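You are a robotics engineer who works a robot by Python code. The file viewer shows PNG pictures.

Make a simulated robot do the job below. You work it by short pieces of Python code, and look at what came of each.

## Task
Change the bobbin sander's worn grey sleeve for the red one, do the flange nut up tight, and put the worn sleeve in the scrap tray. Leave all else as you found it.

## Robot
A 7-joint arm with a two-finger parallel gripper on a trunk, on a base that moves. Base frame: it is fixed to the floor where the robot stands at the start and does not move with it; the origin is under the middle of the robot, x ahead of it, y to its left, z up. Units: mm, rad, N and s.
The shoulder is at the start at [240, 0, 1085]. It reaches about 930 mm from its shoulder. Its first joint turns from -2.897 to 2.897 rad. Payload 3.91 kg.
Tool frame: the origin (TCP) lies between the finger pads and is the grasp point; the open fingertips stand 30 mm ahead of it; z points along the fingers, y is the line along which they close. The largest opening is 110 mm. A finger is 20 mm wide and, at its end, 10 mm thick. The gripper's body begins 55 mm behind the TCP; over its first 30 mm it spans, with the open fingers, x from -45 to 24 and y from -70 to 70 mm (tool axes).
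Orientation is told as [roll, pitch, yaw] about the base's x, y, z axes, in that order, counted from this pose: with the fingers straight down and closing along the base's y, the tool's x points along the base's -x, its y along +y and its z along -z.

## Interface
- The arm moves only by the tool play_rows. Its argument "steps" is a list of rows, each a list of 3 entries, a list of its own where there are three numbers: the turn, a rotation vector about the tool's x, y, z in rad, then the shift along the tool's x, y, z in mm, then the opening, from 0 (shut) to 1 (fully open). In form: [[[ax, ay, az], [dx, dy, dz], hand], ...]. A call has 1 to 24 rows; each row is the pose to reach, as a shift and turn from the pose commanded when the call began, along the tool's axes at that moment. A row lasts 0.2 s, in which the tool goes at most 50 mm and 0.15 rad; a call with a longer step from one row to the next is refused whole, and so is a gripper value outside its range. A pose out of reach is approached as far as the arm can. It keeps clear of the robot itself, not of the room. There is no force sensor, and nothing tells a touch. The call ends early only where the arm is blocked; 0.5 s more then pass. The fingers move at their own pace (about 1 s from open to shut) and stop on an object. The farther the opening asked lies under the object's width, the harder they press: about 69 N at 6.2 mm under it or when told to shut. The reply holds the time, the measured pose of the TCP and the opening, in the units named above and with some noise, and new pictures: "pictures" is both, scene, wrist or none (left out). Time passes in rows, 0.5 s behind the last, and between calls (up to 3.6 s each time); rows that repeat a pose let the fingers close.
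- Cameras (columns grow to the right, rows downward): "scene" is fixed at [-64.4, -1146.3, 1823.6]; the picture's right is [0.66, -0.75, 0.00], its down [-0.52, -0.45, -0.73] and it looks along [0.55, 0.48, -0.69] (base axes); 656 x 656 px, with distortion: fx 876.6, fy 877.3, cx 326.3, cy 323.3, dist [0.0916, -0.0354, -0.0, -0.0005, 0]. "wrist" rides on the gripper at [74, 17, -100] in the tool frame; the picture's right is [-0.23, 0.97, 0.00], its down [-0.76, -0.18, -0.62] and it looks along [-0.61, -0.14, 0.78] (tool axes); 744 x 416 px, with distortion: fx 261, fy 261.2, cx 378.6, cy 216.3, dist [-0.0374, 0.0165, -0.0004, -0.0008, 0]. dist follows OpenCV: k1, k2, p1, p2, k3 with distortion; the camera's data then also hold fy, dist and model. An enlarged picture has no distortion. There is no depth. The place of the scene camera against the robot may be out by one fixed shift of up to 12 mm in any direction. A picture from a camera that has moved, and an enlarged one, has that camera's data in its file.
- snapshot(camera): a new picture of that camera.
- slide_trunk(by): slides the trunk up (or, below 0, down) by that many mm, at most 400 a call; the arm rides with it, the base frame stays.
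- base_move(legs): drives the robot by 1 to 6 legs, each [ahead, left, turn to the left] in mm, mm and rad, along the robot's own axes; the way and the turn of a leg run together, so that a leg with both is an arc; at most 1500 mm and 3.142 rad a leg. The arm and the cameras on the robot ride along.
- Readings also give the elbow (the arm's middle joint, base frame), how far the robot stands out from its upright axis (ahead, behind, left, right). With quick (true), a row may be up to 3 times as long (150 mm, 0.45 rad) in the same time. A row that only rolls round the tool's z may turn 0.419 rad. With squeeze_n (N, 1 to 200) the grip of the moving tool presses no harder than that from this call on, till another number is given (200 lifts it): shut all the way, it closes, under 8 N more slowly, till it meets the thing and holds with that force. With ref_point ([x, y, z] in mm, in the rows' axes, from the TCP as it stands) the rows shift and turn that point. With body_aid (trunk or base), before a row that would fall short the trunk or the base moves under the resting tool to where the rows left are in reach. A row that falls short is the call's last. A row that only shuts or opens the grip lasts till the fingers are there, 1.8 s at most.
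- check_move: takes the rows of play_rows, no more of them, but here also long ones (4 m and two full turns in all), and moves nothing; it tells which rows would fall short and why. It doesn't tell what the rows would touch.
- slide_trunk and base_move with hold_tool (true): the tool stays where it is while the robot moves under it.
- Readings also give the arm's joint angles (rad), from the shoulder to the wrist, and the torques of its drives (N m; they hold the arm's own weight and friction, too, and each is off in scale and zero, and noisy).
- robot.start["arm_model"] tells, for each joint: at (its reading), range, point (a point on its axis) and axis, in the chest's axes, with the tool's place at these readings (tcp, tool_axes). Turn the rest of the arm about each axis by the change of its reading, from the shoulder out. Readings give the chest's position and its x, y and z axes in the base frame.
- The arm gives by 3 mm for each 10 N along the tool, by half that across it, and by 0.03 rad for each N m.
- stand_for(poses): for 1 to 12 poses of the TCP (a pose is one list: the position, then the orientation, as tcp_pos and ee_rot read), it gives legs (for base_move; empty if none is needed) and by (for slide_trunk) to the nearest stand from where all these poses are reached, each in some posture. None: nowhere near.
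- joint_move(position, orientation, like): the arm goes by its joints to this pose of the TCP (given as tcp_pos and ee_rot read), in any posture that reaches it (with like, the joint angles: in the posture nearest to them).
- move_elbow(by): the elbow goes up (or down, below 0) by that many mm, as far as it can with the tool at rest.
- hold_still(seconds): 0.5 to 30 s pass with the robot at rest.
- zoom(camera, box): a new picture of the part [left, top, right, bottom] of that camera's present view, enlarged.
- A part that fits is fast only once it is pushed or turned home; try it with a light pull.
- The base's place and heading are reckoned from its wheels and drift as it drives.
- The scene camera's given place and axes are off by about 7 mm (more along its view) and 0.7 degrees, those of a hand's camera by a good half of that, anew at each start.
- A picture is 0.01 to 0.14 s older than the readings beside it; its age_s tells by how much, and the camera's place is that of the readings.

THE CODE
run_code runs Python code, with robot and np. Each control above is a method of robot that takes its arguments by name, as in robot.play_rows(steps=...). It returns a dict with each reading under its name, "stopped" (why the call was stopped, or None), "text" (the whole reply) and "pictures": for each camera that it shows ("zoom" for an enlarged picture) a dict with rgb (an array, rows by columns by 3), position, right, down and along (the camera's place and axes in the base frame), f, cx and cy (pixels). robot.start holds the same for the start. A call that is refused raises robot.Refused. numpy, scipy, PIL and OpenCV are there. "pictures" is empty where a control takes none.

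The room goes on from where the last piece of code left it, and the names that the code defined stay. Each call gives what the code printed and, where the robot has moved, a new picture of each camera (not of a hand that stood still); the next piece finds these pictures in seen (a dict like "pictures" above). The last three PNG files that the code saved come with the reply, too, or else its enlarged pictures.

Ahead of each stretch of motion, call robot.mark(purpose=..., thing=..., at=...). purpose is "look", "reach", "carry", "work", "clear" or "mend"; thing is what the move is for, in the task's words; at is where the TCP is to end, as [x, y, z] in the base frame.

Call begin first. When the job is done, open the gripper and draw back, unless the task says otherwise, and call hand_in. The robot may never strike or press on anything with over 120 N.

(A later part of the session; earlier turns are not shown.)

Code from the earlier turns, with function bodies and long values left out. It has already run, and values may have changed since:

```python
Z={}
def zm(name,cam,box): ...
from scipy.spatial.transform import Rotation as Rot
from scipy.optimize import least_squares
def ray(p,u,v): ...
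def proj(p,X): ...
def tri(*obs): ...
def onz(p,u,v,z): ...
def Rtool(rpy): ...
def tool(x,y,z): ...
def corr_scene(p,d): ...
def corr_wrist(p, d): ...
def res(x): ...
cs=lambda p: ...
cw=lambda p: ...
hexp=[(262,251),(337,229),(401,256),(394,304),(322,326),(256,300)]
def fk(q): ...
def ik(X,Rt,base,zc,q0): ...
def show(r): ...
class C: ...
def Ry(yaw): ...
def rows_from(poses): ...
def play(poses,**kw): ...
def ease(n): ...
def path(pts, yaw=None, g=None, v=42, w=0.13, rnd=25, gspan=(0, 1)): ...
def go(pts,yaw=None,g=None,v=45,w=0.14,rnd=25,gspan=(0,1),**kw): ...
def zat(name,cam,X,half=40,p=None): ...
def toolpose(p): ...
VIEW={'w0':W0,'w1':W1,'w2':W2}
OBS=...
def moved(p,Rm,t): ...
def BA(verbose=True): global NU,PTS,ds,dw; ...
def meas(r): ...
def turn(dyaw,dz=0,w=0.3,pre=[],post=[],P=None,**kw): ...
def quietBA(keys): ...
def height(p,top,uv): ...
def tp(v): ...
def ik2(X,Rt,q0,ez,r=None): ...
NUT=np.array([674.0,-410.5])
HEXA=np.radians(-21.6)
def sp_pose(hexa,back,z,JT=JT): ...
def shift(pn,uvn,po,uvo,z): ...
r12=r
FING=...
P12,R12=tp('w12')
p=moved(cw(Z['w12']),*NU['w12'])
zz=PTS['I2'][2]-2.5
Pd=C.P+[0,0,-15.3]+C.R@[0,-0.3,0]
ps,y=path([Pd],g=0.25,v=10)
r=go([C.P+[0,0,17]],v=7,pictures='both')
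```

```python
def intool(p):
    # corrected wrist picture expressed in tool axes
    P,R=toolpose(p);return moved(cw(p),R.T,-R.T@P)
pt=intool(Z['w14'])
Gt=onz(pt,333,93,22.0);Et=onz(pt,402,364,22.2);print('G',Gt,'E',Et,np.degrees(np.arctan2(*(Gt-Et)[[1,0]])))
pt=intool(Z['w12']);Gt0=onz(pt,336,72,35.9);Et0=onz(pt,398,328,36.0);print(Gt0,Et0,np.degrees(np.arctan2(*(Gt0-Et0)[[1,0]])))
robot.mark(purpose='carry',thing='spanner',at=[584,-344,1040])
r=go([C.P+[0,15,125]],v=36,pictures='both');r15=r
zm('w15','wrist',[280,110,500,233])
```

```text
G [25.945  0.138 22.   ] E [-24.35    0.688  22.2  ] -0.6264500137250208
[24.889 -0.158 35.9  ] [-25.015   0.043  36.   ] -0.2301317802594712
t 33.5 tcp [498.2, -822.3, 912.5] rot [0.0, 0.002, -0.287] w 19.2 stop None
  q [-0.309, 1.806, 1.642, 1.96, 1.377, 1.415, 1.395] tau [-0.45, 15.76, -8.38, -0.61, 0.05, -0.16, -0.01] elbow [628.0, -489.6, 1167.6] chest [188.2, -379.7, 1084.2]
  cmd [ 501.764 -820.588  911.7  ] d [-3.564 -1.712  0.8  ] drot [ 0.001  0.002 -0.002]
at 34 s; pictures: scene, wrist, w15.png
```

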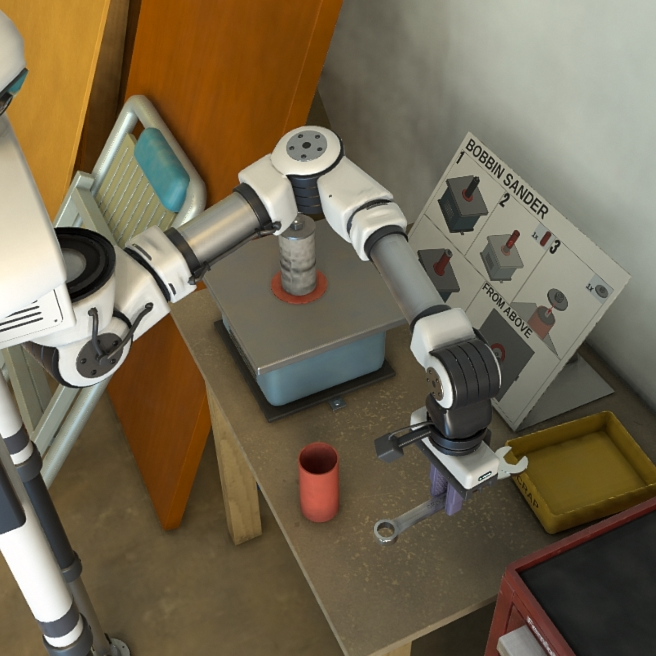

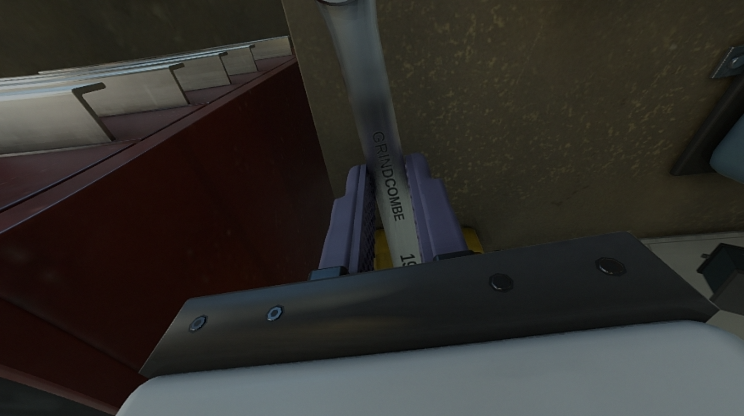

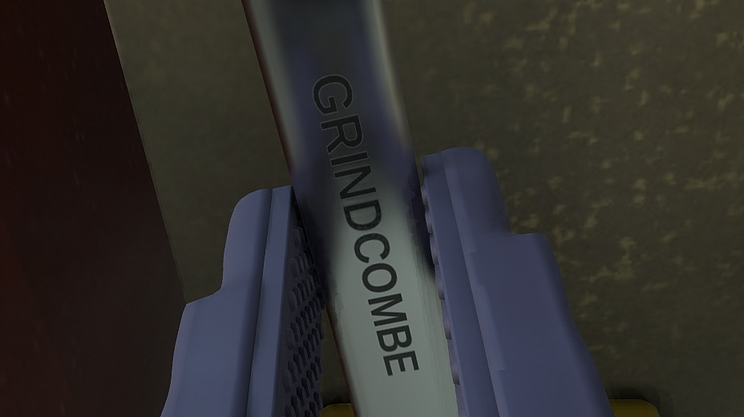

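```python
JT=np.array([-110.2,1.4,30.2]);JOFF=np.radians(15.6)
Pp,yw=sp_pose(HEXA,28,1015,JT);print(Pp,yw)
r=go([[535,-660,1060],[Pp[0],Pp[1]-30,1085],Pp],yw,v=40,rnd=50,pictures='both');r16=r;print(meas(r))
zm('w16','wrist',[280,110,500,233]);zm('s16','scene',[250,185,325,260])
```

```text
[ 560.642 -333.181 1045.7  ] -0.6492624817418906
t 37.6 tcp [558.0, -334.9, 1045.7] rot [0.001, -0.004, -0.65] w 19.2 stop None
  q [-1.89, 1.669, 1.052, 2.379, 1.117, 1.843, 2.808] tau [-1.19, 13.26, -6.18, -1.37, -0.03, -0.27, -0.06] elbow [341.8, -68.5, 1137.7] chest [188.7, -380.1, 1085.1]
  cmd [ 560.642 -333.181 1045.7  ] d [-2.642 -1.719  0.   ] drot [-0.002 -0.004 -0.001]
(array([[ 558.   , -334.9  , 1045.7  ],
       [ 558.293, -334.888, 1044.939],
       [ 557.962, -335.77 , 1046.289]]), array([[ 0.001, -0.004, -0.65 ],
       [ 0.002, -0.002, -0.651],
       [ 0.001, -0.002, -0.652]]))
at 38 s; pictures: scene, wrist, w16.png, s16.png
```

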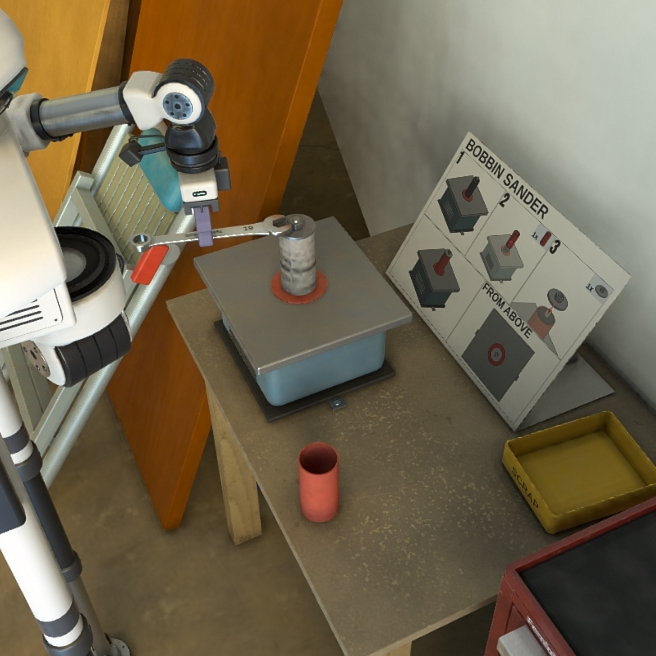

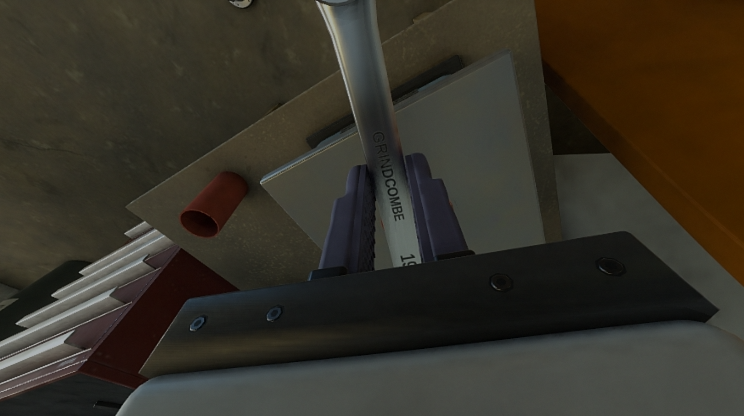

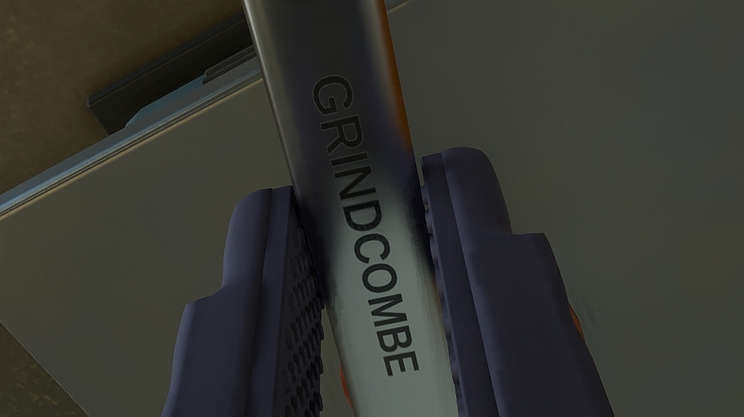

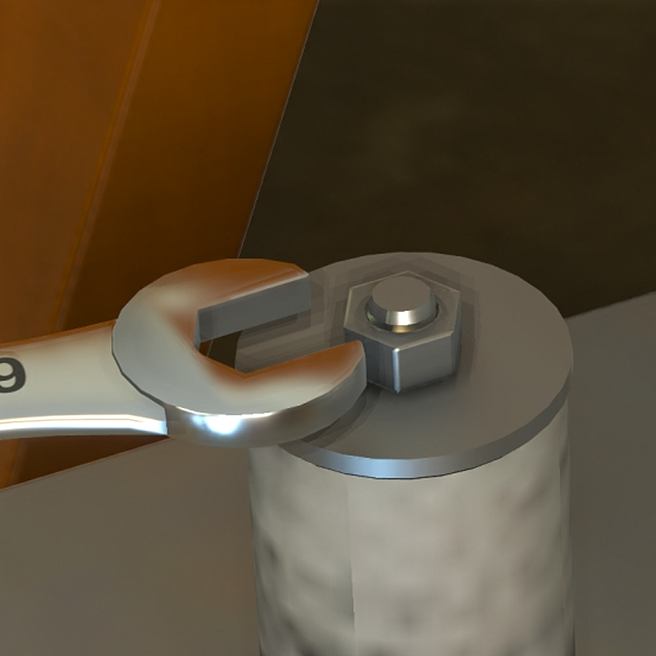

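```python
def jawfit(p,uv,z):
    Lt,Lb,Rb,Rt_=[onz(p,u,v,z) for u,v in uv]
    d=((Lt-Lb)+(Rt_-Rb))[:2];d/=np.linalg.norm(d)
    seat=((Lb+Rb)/2)[:2]+6.4*d
    return seat,np.degrees(np.arctan2(d[1],d[0])),np.linalg.norm(Lb-Rb),np.linalg.norm(Lt-Rt_)
def hexfit(p,uv,z):
    H=np.array([onz(p,u,v,z)[:2] for u,v in uv])
    def f(x):
        a=np.arctan2(*(H-x[:2])[:,[1,0]].T);k=np.round((a-x[2])/(np.pi/3))
        return (H-x[:2]-10.95*np.c_[np.cos(x[2]+k*np.pi/3),np.sin(x[2]+k*np.pi/3)]).ravel()
    c=H.mean(0) if len(H)==6 else NUT
    s=least_squares(f,[*c,np.arctan2(*(H[0]-c)[[1,0]])]);return s.x[:2],(np.degrees(s.x[2])+30)%60-30,np.abs(s.fun).max()
p=cs(Z['s16'])
hc,ha,e=hexfit(cs(Z['s_nut']),hexp,1018.1);print(hc,ha,e)
print(hexfit(p,[(349,289),(409,271),(461,292),(455,331),(397,349),(344,328)],1018.1))
for z in(1021.5,1022.7,1024):
    seat,ja,g1,g2=jawfit(p,[(309,273),(198,310),(245,377),(362,340)],z);d=np.array([np.cos(np.radians(ha)),np.sin(np.radians(ha))]);n=np.array([-d[1],d[0]])
    print(z,seat,ja,g1,g2,'along',(seat-hc)@d,'left',(seat-hc)@n)
Pm,Rm_=meas(r16);Pm=Pm.mean(0);Rm_=Rtool(Rm_.mean(0));print('predicted seat',Pm+Rm_@JT)
```

```text
[ 673.972 -410.34 ] -22.36509738860437 0.1793048288488741
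(array([ 673.848, -410.423]), np.float64(-22.133989306782013), np.float64(0.17483565902573894))
1021.5 [ 649.897 -398.858] -20.819430509640632 20.52863193005384 21.108677585881676 along -26.632633210311358 left 1.4572876085708653
1022.7 [ 648.811 -399.987] -20.81943050964083 20.497679419020276 21.07685049783668 along -27.207533583772015 left 0.0006812469217212988
1024 [ 647.635 -401.209] -20.819430509640885 20.464147532067106 21.042371152454418 along -27.830342321687915 left -1.5773089781981078
predicted seat [ 646.69  -400.847 1015.714]
at 38 s; pictures: none, as the robot has not moved
```

```python
HEXA=np.radians(-22.0);dv=np.array([np.cos(HEXA),np.sin(HEXA),0]);nv=np.array([-dv[1],dv[0],0])
Jc=C.P+C.R@JT
yw=C.yaw-np.radians(0.8)
J1=Jc+3*dv+0.3*nv+[0,0,-6.0];J2=J1+23.8*dv
robot.mark(purpose='work',thing='flange nut',at=[float(a) for a in J2-Ry(yw)@JT])
r=go([J1-Ry(yw)@JT,J2-Ry(yw)@JT],yw,v=6,rnd=2,pictures='both');r17=r;print(meas(r))
zm('w17','wrist',[280,110,500,233]);zm('s17','scene',[250,185,325,260])
```

```text
t 39.4 tcp [585.1, -344.8, 1038.8] rot [0.001, -0.004, -0.672] w 19.4 stop None
  q [-1.819, 1.688, 1.105, 2.321, 1.159, 1.817, 2.824] tau [-1.51, 13.04, -6.8, -2.14, 0.55, 0.21, -0.38] elbow [368.8, -73.5, 1140.2] chest [188.1, -379.7, 1083.4]
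  cmd [ 586.526 -341.711 1039.7  ] d [-1.426 -3.089 -0.9  ] drot [-0.002 -0.004 -0.009]
(array([[ 585.1  , -344.8  , 1038.8  ],
       [ 584.636, -344.287, 1038.871],
       [ 586.352, -345.52 , 1040.054]]), array([[ 0.001, -0.004, -0.672],
       [ 0.001, -0.004, -0.671],
       [ 0.003, -0.004, -0.671]]))
at 39 s; pictures: scene, wrist, w17.png, s17.png
```

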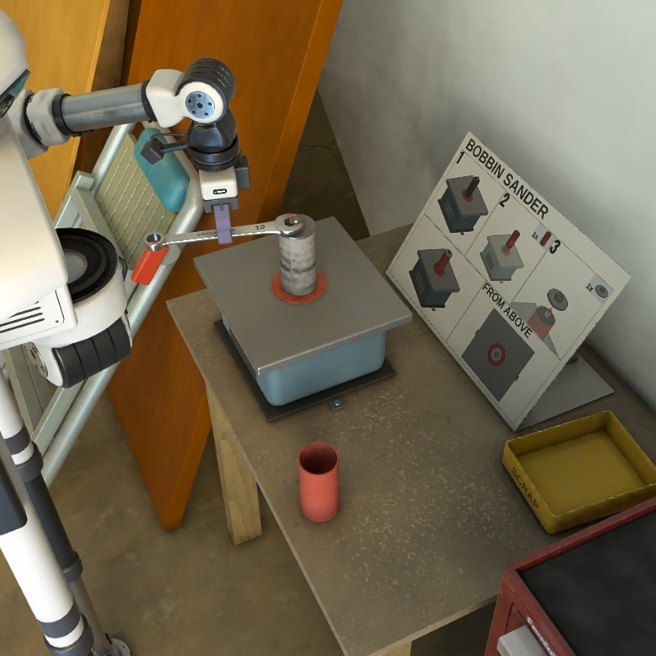

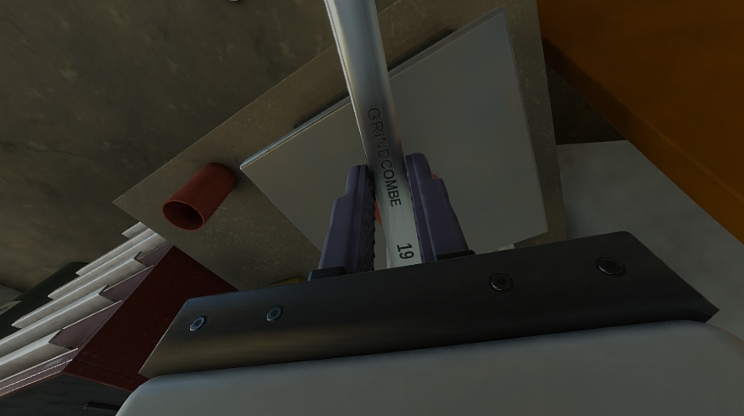

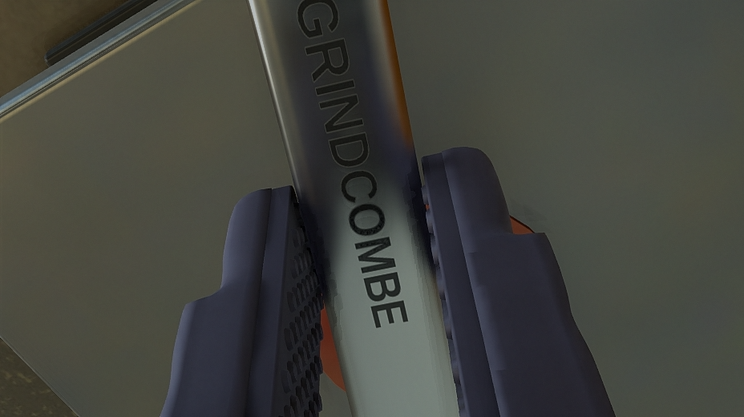

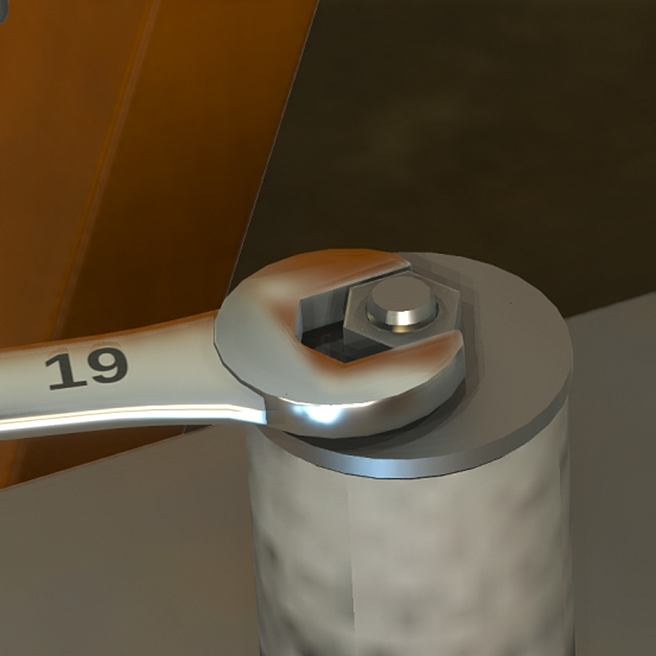

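```python
p=cs(Z['s17'])
for z in(1016.2,1018,1020):
    seat,ja,g1,g2=jawfit(p,[(411,264),(299,298),(345,366),(461,332)],z)
    print(z,seat,ja,g1,g2,'along',(seat-hc)@dv[:2],'left',(seat-hc)@nv[:2])
# spanner pose in the hand from the lettering
zm('w17b','wrist',[300,80,480,280]);zm('s17b','scene',[140,180,320,290]);zm('s17c','scene',[272,208,322,243])
pt=intool(Z['w17'])
for z in(20,22,24):
    Gt=onz(pt,318,16,z);Et=onz(pt,390,314,z);print(z,'G',Gt,'E',Et,np.linalg.norm(Gt-Et),np.degrees(np.arctan2(*(Gt-Et)[[1,0]])))
```

```text
1016.2 [ 668.081 -404.897] -22.926946278678397 20.835055618272037 21.23622046597768 along -7.501159839193456 left 2.839792701469604
1018 [ 666.422 -406.565] -22.92694627867831 20.78824554947948 21.18850910109719 along -8.414578086522239 left 0.6715859170538538
1020 [ 664.578 -408.419] -22.926946278678358 20.736234361932357 21.135496473452573 along -9.42948725022103 left -1.7375327322970244
20 G [37.196  0.79  20.   ] E [-11.763   0.876  20.   ] 48.959067890504045 -0.10041568080870188
22 G [36.608  0.617 22.   ] E [-13.188   0.705  22.   ] 49.7966644970952 -0.10041568080870045
24 G [36.021  0.445 24.   ] E [-14.613   0.533  24.   ] 50.63426110368636 -0.10041568080870508
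at 39 s; pictures: w17b.png, s17b.png, s17c.png
```

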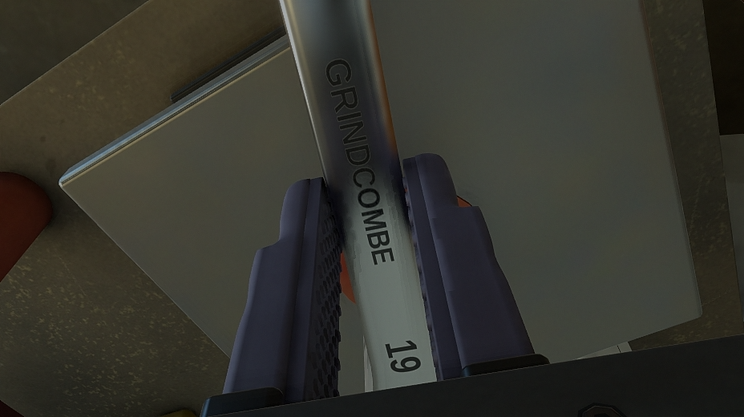

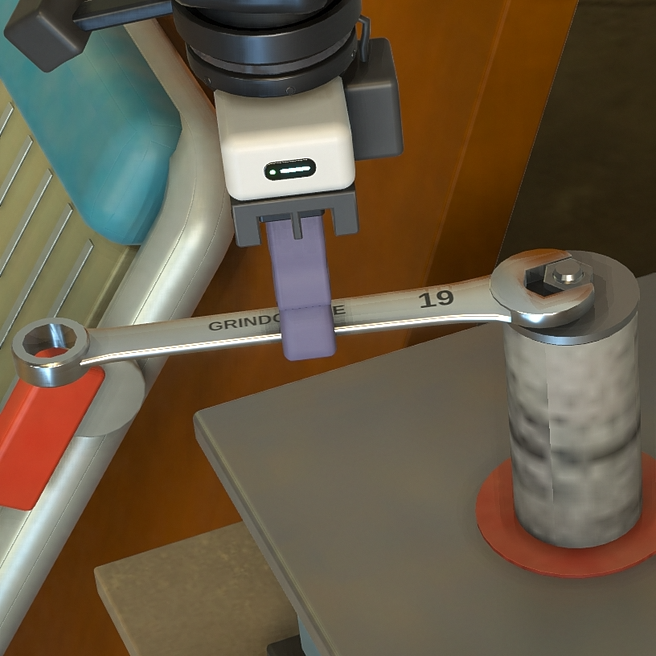

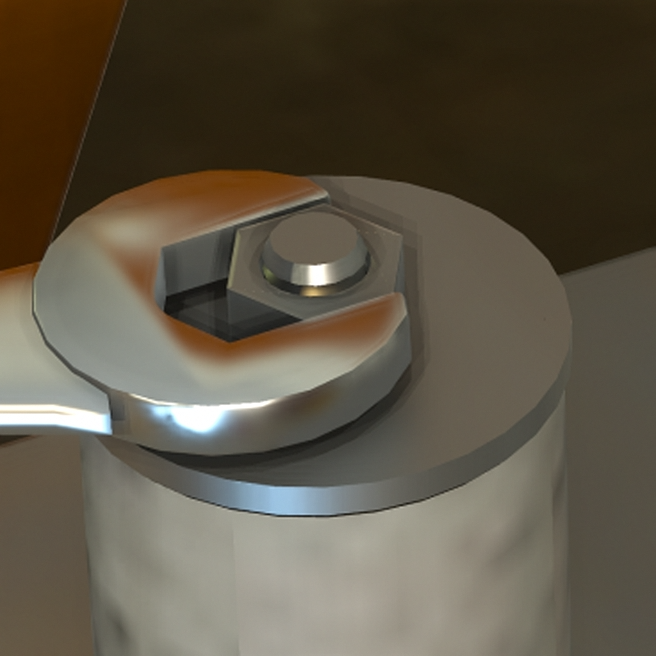

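```python
P1=C.P-2.0*nv+[0,0,-1.2]+1.0*dv;P2=P1+6*dv
r=go([P1,P2],v=3,rnd=1,pictures='both');r18=r;print(meas(r))
zm('w18','wrist',[280,110,500,233]);zm('s18b','scene',[140,180,320,290]);zm('s18c','scene',[272,208,322,243])
```

```text
t 40.5 tcp [591.3, -349.2, 1037.3] rot [0.005, -0.005, -0.664] w 19.4 stop None
  q [-1.799, 1.693, 1.117, 2.314, 1.171, 1.808, 2.808] tau [-0.5, 12.64, -7.07, -2.25, 0.14, -0.02, -0.1] elbow [372.8, -74.9, 1143.5] chest [188.1, -379.3, 1083.3]
  cmd [ 592.268 -346.188 1038.5  ] d [-0.968 -3.012 -1.2  ] drot [ 0.001 -0.007 -0.001]
(array([[ 591.3  , -349.2  , 1037.3  ],
       [ 590.176, -348.194, 1036.692],
       [ 590.928, -350.48 , 1037.673]]), array([[ 0.005, -0.005, -0.664],
       [ 0.005, -0.005, -0.664],
       [ 0.004, -0.005, -0.663]]))
at 40 s; pictures: scene, wrist, w18.png, s18b.png, s18c.png
```

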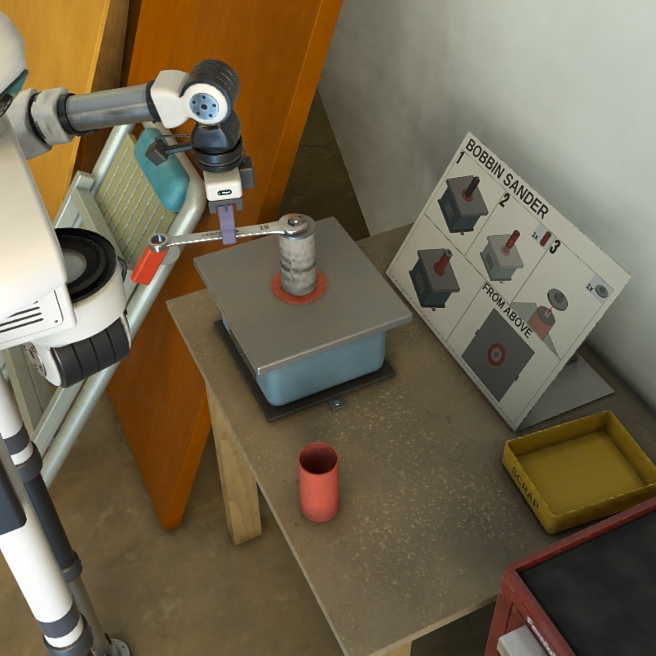

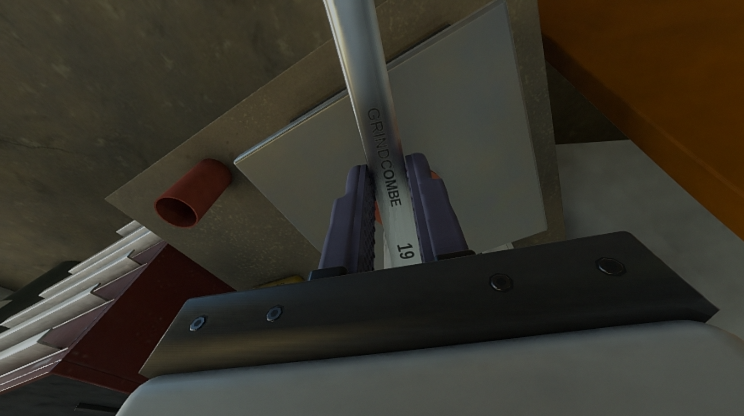

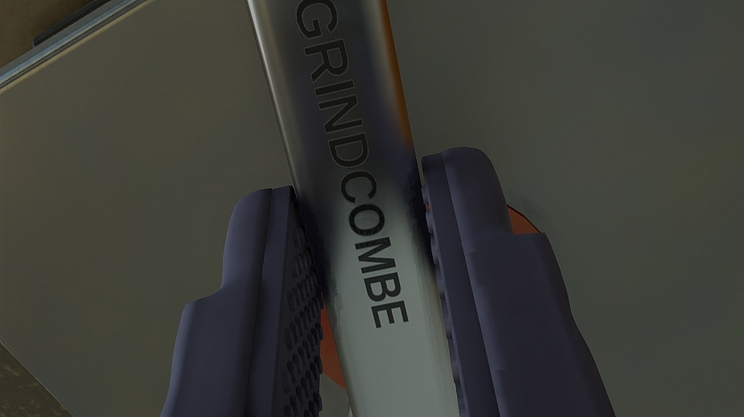

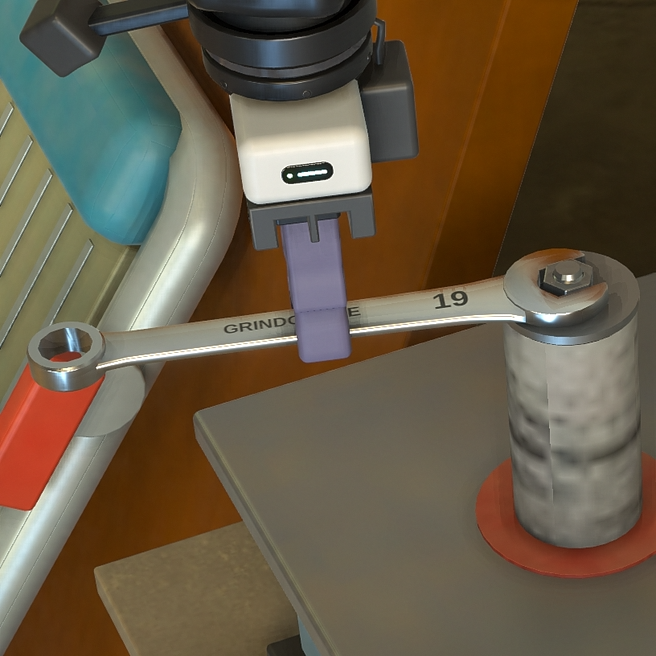

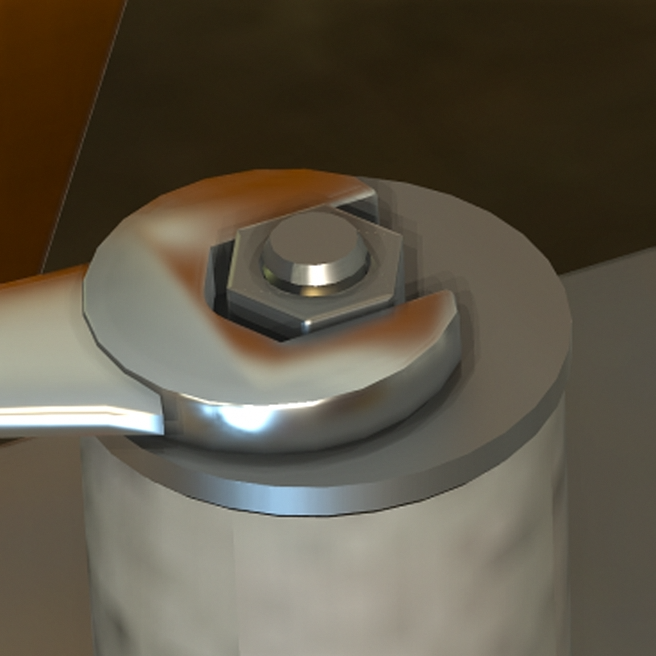

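```python
JT=np.array([-99.4,0.9,30.2])
PIV=(C.P+C.R@JT+2.5*dv);print(PIV);PIV[:2]=(PIV[:2]+[675.4,-407.9])/2
def swing(da,w=0.035,dz=0,adv=0,**kw):
    n=int(np.ceil(abs(da)/w));ps=[]
    d0=C.P-PIV;d0=d0+adv*np.array([np.cos(C.yaw+JOFF),np.sin(C.yaw+JOFF),0])
    for s in np.arange(1,n+1)/n:
        ps.append((PIV+Rot.from_euler('z',s*da).apply(d0)+[0,0,s*dz],Ry(C.yaw+s*da),C.g))
    r=play(ps,**kw);C.yaw+=da
    d=meas(r)[0].mean(0)-C.P;print('  tool-axes offset',C.R.T@d)
    return r
r=swing(0.17,adv=1.5,pictures='both')
zm('w19','wrist',[280,110,500,233]);zm('s19b','scene',[140,180,320,290]);zm('s19c','scene',[272,208,322,243])
```

```text
[ 673.468 -407.612 1008.3  ]
t 41.9 tcp [584.1, -361.2, 1038.2] rot [0.008, -0.004, -0.506] w 19.5 stop None
  q [-1.792, 1.728, 1.117, 2.344, 1.145, 1.773, 2.611] tau [1.14, 11.64, -5.78, -1.5, -1.0, -1.06, -0.59] elbow [375.7, -77.2, 1156.7] chest [190.1, -379.4, 1084.8]
  cmd [ 584.499 -361.305 1038.5  ] d [-0.399  0.105 -0.3  ] drot [ 0.005 -0.007 -0.013]
  tool-axes offset [-0.326 -0.639  0.376]
at 42 s; pictures: scene, wrist, w19.png, s19b.png, s19c.png
```

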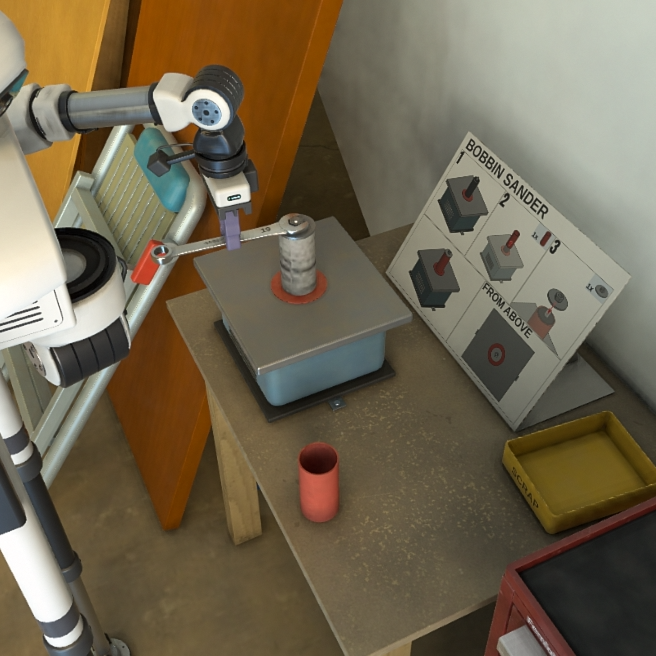

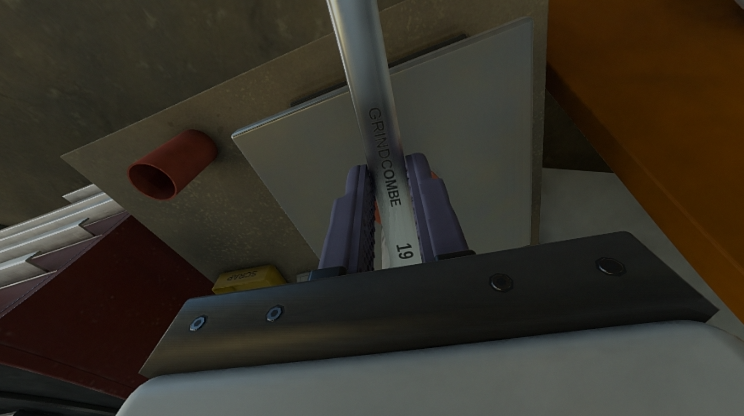

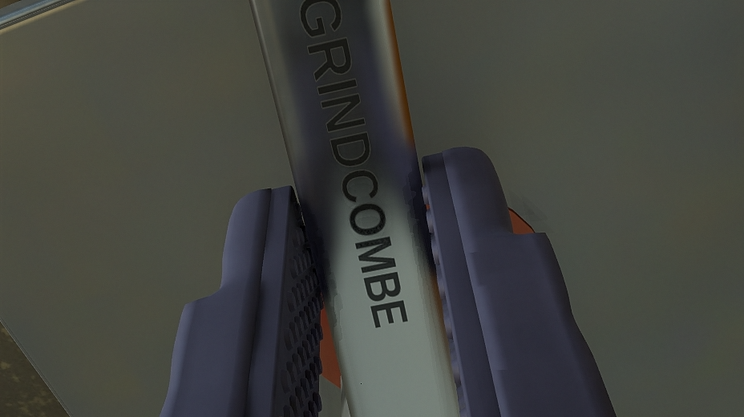

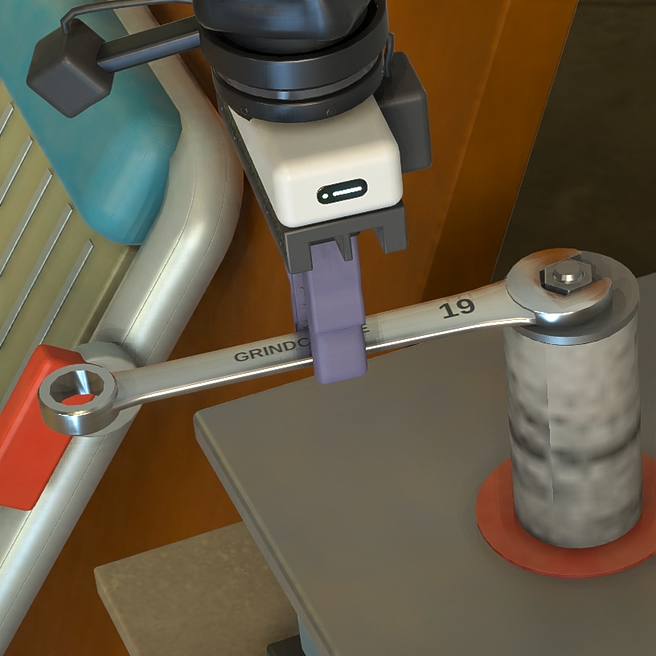

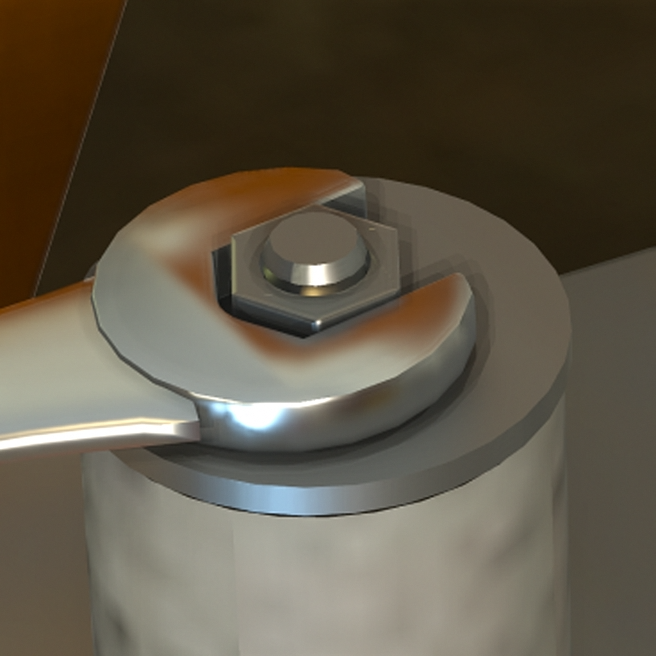

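```python
print(hexfit(cs(Z['s19c']),[(232,236),(308,203),(397,224),(400,282),(318,323),(231,296)],1018.1))
r=swing(0.42,w=0.06,pictures='both')
zm('w20','wrist',[280,110,500,233]);zm('s20b','scene',[150,190,330,320]);zm('s20c','scene',[272,208,322,243])
```

```text
(array([ 673.953, -410.178]), np.float64(-13.545718817016507), np.float64(0.6743081490213463))
t 43.8 tcp [572.1, -403.9, 1036.4] rot [0.001, -0.005, -0.075] w 19.4 stop None
  q [-1.742, 1.855, 1.14, 2.384, 1.068, 1.644, 2.087] tau [-0.73, 11.63, -5.84, -3.61, 0.59, -0.34, -0.15] elbow [390.4, -93.4, 1200.8] chest [189.7, -379.8, 1084.8]
  cmd [ 573.375 -402.014 1038.5  ] d [-1.275 -1.886 -2.1  ] drot [ 0.001 -0.005 -0.002]
  tool-axes offset [ 0.057 -2.508  1.106]
at 44 s; pictures: scene, wrist, w20.png, s20b.png, s20c.png
```

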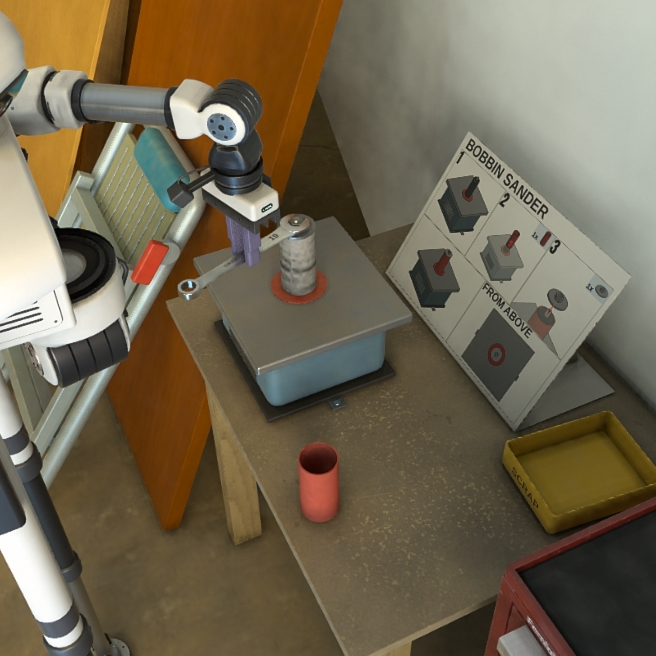

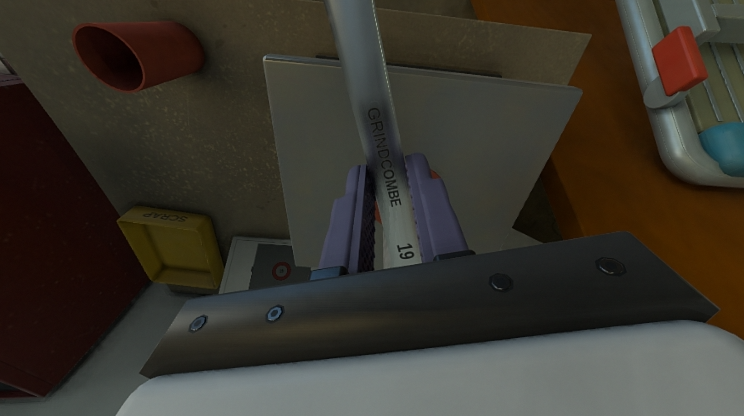

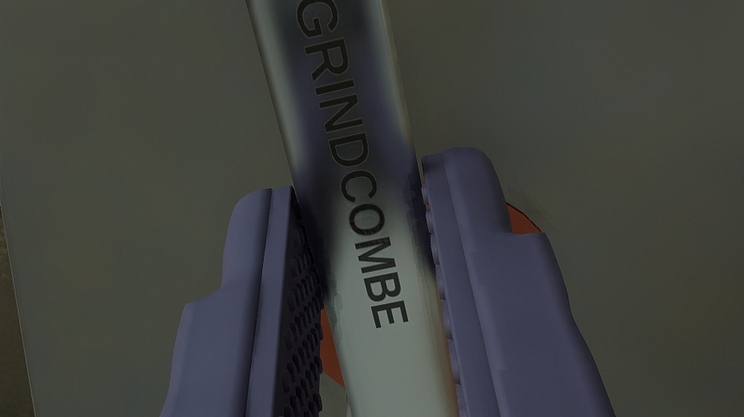

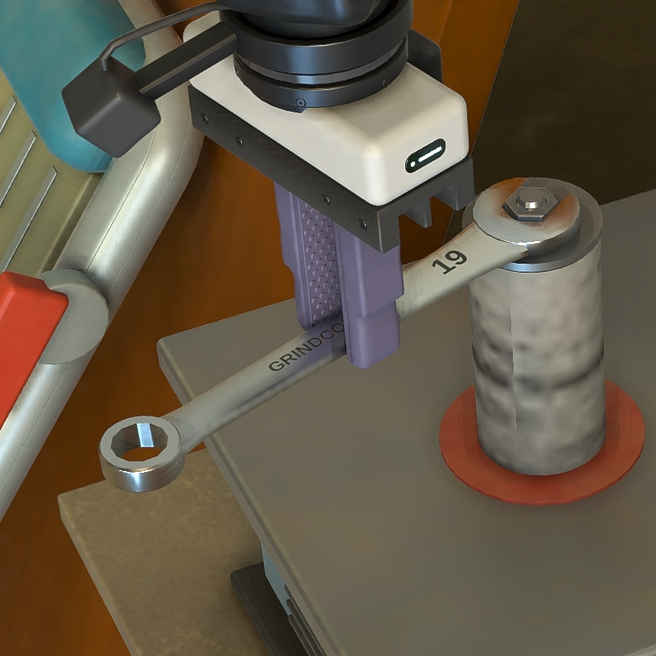

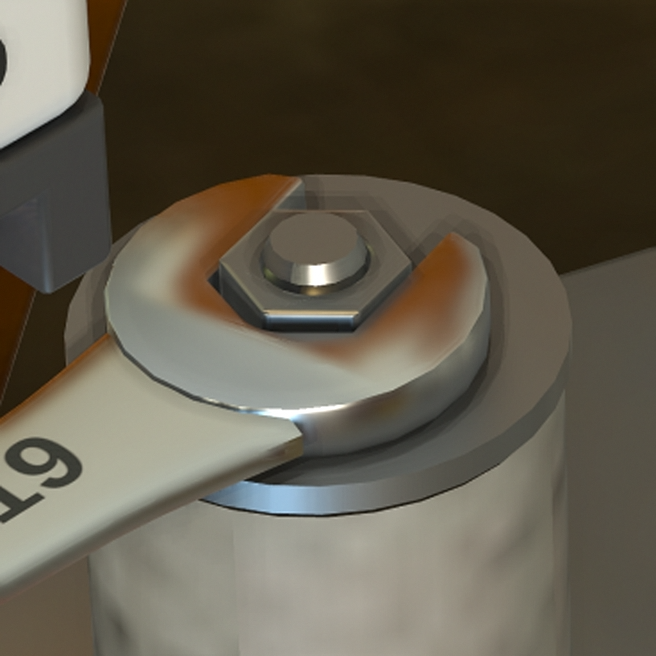

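```python
hc2,ha2,e=hexfit(cs(Z['s20c']),[(273,211),(366,210),(412,261),(356,316),(266,313),(220,261)],1018.3);print(hc2,ha2,e)
pt=intool(r['pictures']['wrist']);print('rail',[onz(pt,u,v,-55) for u,v in[(187,299),(630,232)]])
NH=np.array([np.cos(np.radians(-22.6)),np.sin(np.radians(-22.6)),0]);TH=np.array([NH[1],-NH[0],0])
OFFN=np.array([1.4,2.3,0.9])
SPL=np.r_[NUT,917.0]+111*TH-2*NH+OFFN;print(SPL)
ywl=np.radians(-22.6-0.3)
robot.mark(purpose='carry',thing='spanner',at=[float(a) for a in SPL-OFFN])
r=go([C.P+[0,0,26]],v=11,pictures='wrist')
zm('w21','wrist',[280,110,500,233]);zm('s21b','scene',[150,180,330,320])
```

```text
[ 673.668 -410.631] 10.144065720079297 0.6558201612665764
rail [array([ 22.557, -55.911, -55.   ]), array([ 22.021,  56.209, -55.   ])]
[ 630.897 -509.908  917.9  ]
t 44.8 tcp [572.4, -403.0, 1064.2] rot [0.001, -0.005, -0.073] w 19.4 stop None
  q [-1.744, 1.874, 1.073, 2.342, 1.009, 1.688, 2.098] tau [-0.23, 11.95, -5.81, -2.92, 0.06, -0.13, 0.01] elbow [387.7, -99.1, 1209.9] chest [190.1, -379.8, 1084.7]
  cmd [ 573.375 -402.014 1064.5  ] d [-0.975 -0.986 -0.3  ] drot [ 0.001 -0.005  0.   ]
at 45 s; pictures: scene, wrist, w21.png, s21b.png
```

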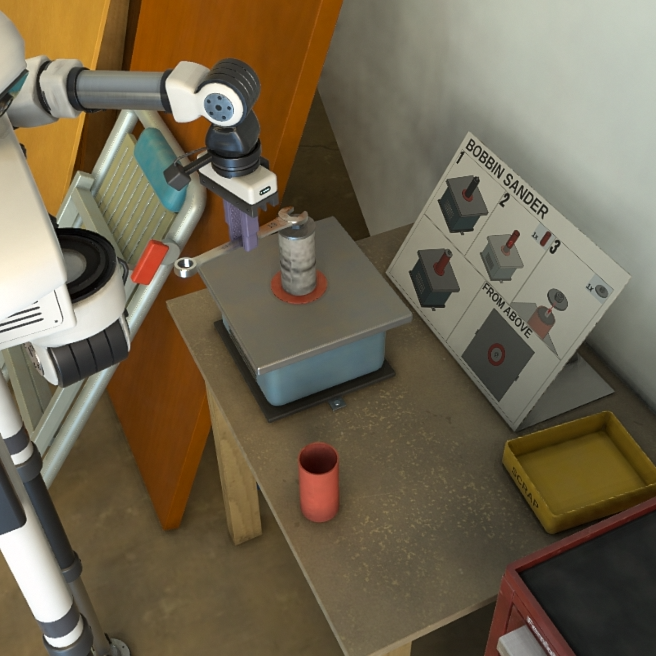

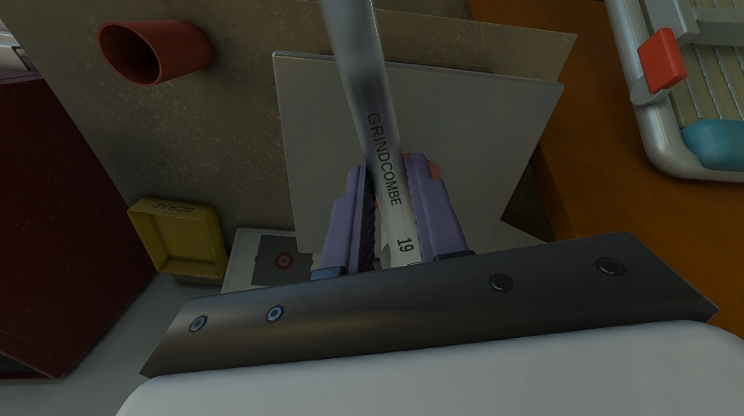

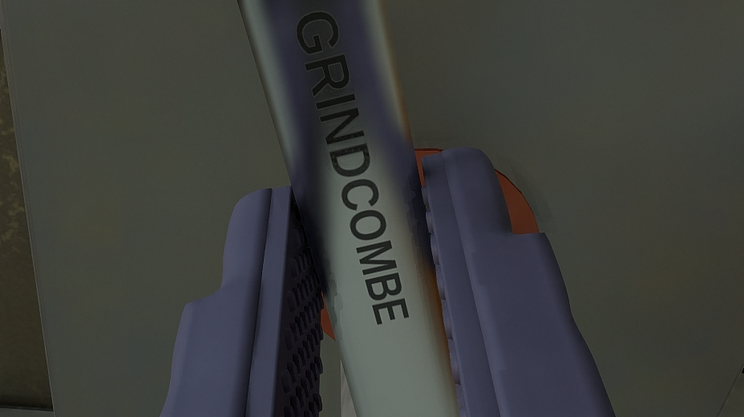

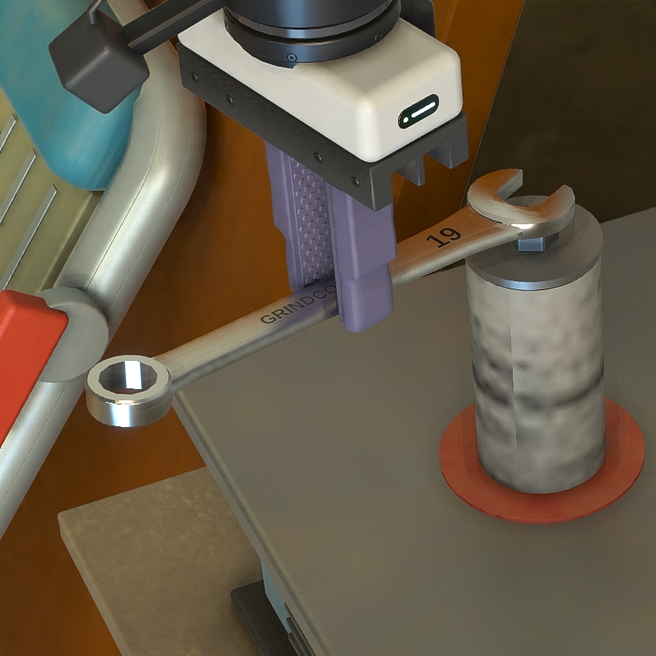

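```python
pts=[C.P+[0,0,16],[SPL[0]-8,SPL[1]+6,1075],[SPL[0],SPL[1],935]]
ps,y=path(pts[:2],ywl,v=28,rnd=12)
# down at the final heading, slowing for the touch
P1=ps[-1][0];Rl=Ry(ywl)
for z in(1052,1022,992,966,946,934,927,921,SPL[2]):
    f=min(1,(1075-z)/60);ps.append((np.r_[(P1+(SPL-P1)*f)[:2],z],Rl,0.0))
r=play(ps,pictures='both');C.yaw=ywl;r22=r;print(meas(r))
zm('w22','wrist',[280,110,500,233]);zm('s22','scene',[250,270,420,400])
```

```text
t 47.9 tcp [629.6, -510.6, 920.8] rot [0.0, -0.012, -0.402] w 19.4 stop None
  q [-1.311, 1.796, 1.546, 2.292, 1.395, 1.435, 2.162] tau [-0.77, 11.7, -4.03, 0.28, -0.21, 0.17, -0.05] elbow [525.7, -165.9, 1165.5] chest [188.2, -380.4, 1083.7]
  cmd [ 630.897 -509.908  917.9  ] d [-1.297 -0.692  2.9  ] drot [-0.005 -0.011 -0.002]
(array([[ 629.6  , -510.6  ,  920.8  ],
       [ 629.549, -511.368,  920.114],
       [ 629.783, -511.317,  922.368]]), array([[-0.   , -0.012, -0.402],
       [ 0.001, -0.012, -0.399],
       [-0.   , -0.013, -0.402]]))
at 48 s; pictures: scene, wrist, w22.png, s22.png
```

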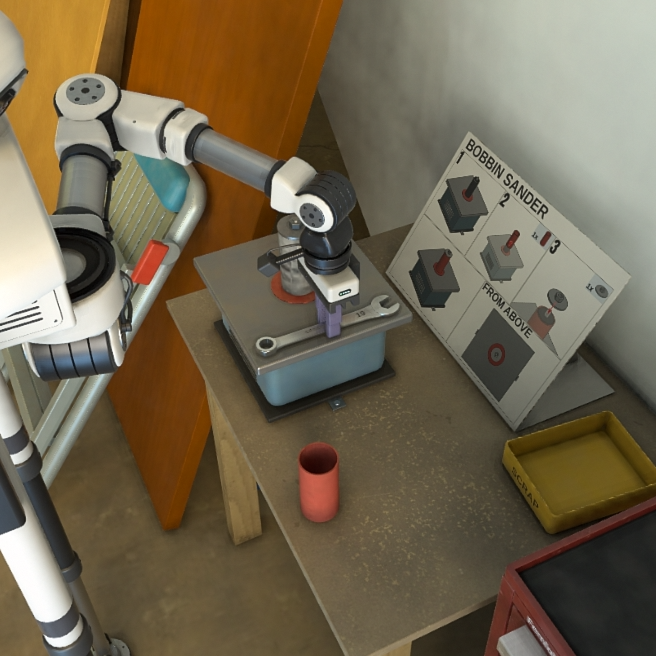

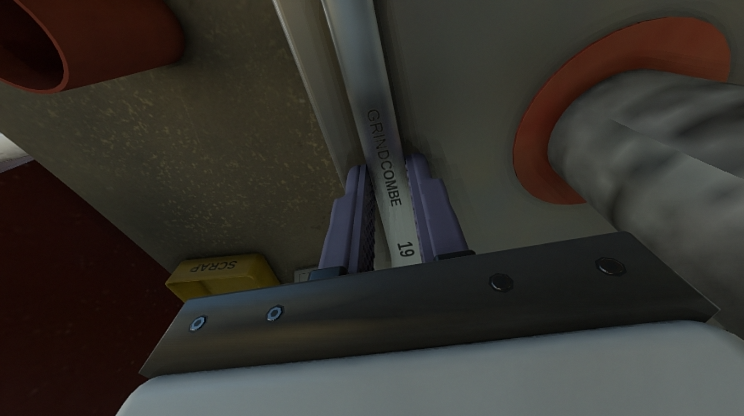

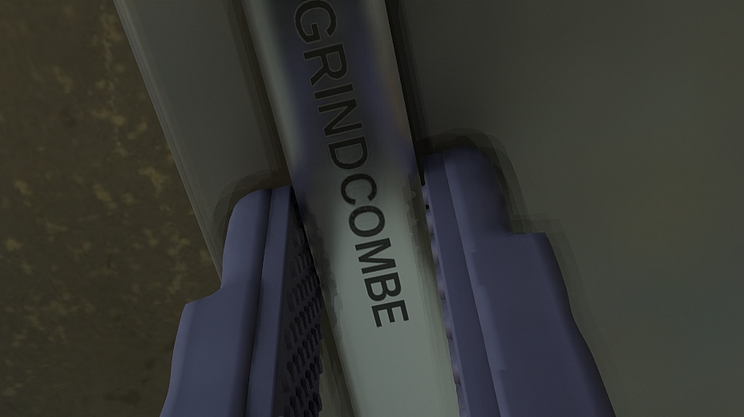

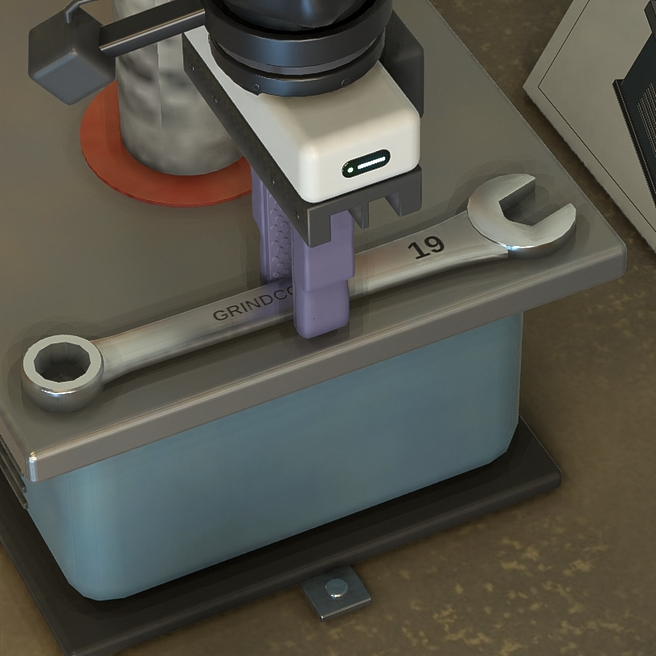

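```python
SPL_ACT=meas(r22)[0].mean(0)
robot.mark(purpose='clear',thing='spanner',at=[float(a) for a in SPL+[0,0,140]])
r=play([(C.P+[0,0,1.5],C.R,0.3),(C.P+[0,0,3],C.R,0.3),(C.P+[0,0,5],C.R,0.3)],pictures='none')
robot.mark(purpose='reach',thing='flange nut',at=[674,-410.4,1040])
AXY=np.array([675.2,-408.5])
yw=np.radians(10.3)
ps,y=path([[C.P[0],C.P[1],1075],[*AXY,1075],[*AXY,1058]],yw,0.3,v=40,rnd=22)
# keep the heading until the hand is above the spindle's top
y0=C.yaw;n=len(ps);k0=[i for i,p in enumerate(ps) if p[0][2]>1000][0]
ps=[(p[0],Ry(y0+(yw-y0)*np.clip((i-k0+1)/(n-k0),0,1)),p[2]) for i,p in enumerate(ps)]
print(n,k0)
r=play(ps,pictures='both');C.yaw=yw;r23=r;print(meas(r))
zm('w23','wrist',[325,130,455,203]);zm('s23','scene',[250,290,420,400])
```

```text
t 49.0 tcp [630.1, -510.2, 921.1] rot [0.003, -0.004, -0.401] w 32.9 stop None
  q [-1.307, 1.799, 1.546, 2.286, 1.388, 1.44, 2.166] tau [-0.7, 13.58, -7.11, -0.59, 0.02, -0.12, -0.09] elbow [525.7, -169.9, 1168.1] chest [188.6, -380.5, 1083.4]
  cmd [ 630.897 -509.908  922.9  ] d [-0.797 -0.292 -1.8  ] drot [ 0.001 -0.005 -0.001]
9 2
t 51.4 tcp [673.4, -410.2, 1059.9] rot [-0.004, -0.007, 0.181] w 32.9 stop None
  q [-1.536, 1.883, 1.251, 2.061, 1.148, 1.686, 1.953] tau [-0.69, 13.17, -6.94, -2.35, 0.03, -0.16, 0.0] elbow [457.7, -128.5, 1207.4] chest [188.8, -380.7, 1085.4]
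  cmd [ 675.2 -408.5 1058. ] d [-1.8 -1.7  1.9] drot [-0.003 -0.008  0.001]
(array([[ 673.4  , -410.2  , 1059.9  ],
       [ 674.062, -411.693, 1059.06 ],
       [ 675.276, -411.573, 1060.212]]), array([[-0.004, -0.007,  0.181],
       [-0.002, -0.006,  0.181],
       [-0.002, -0.006,  0.182]]))
at 51 s; pictures: scene, wrist, w23.png, s23.png
```

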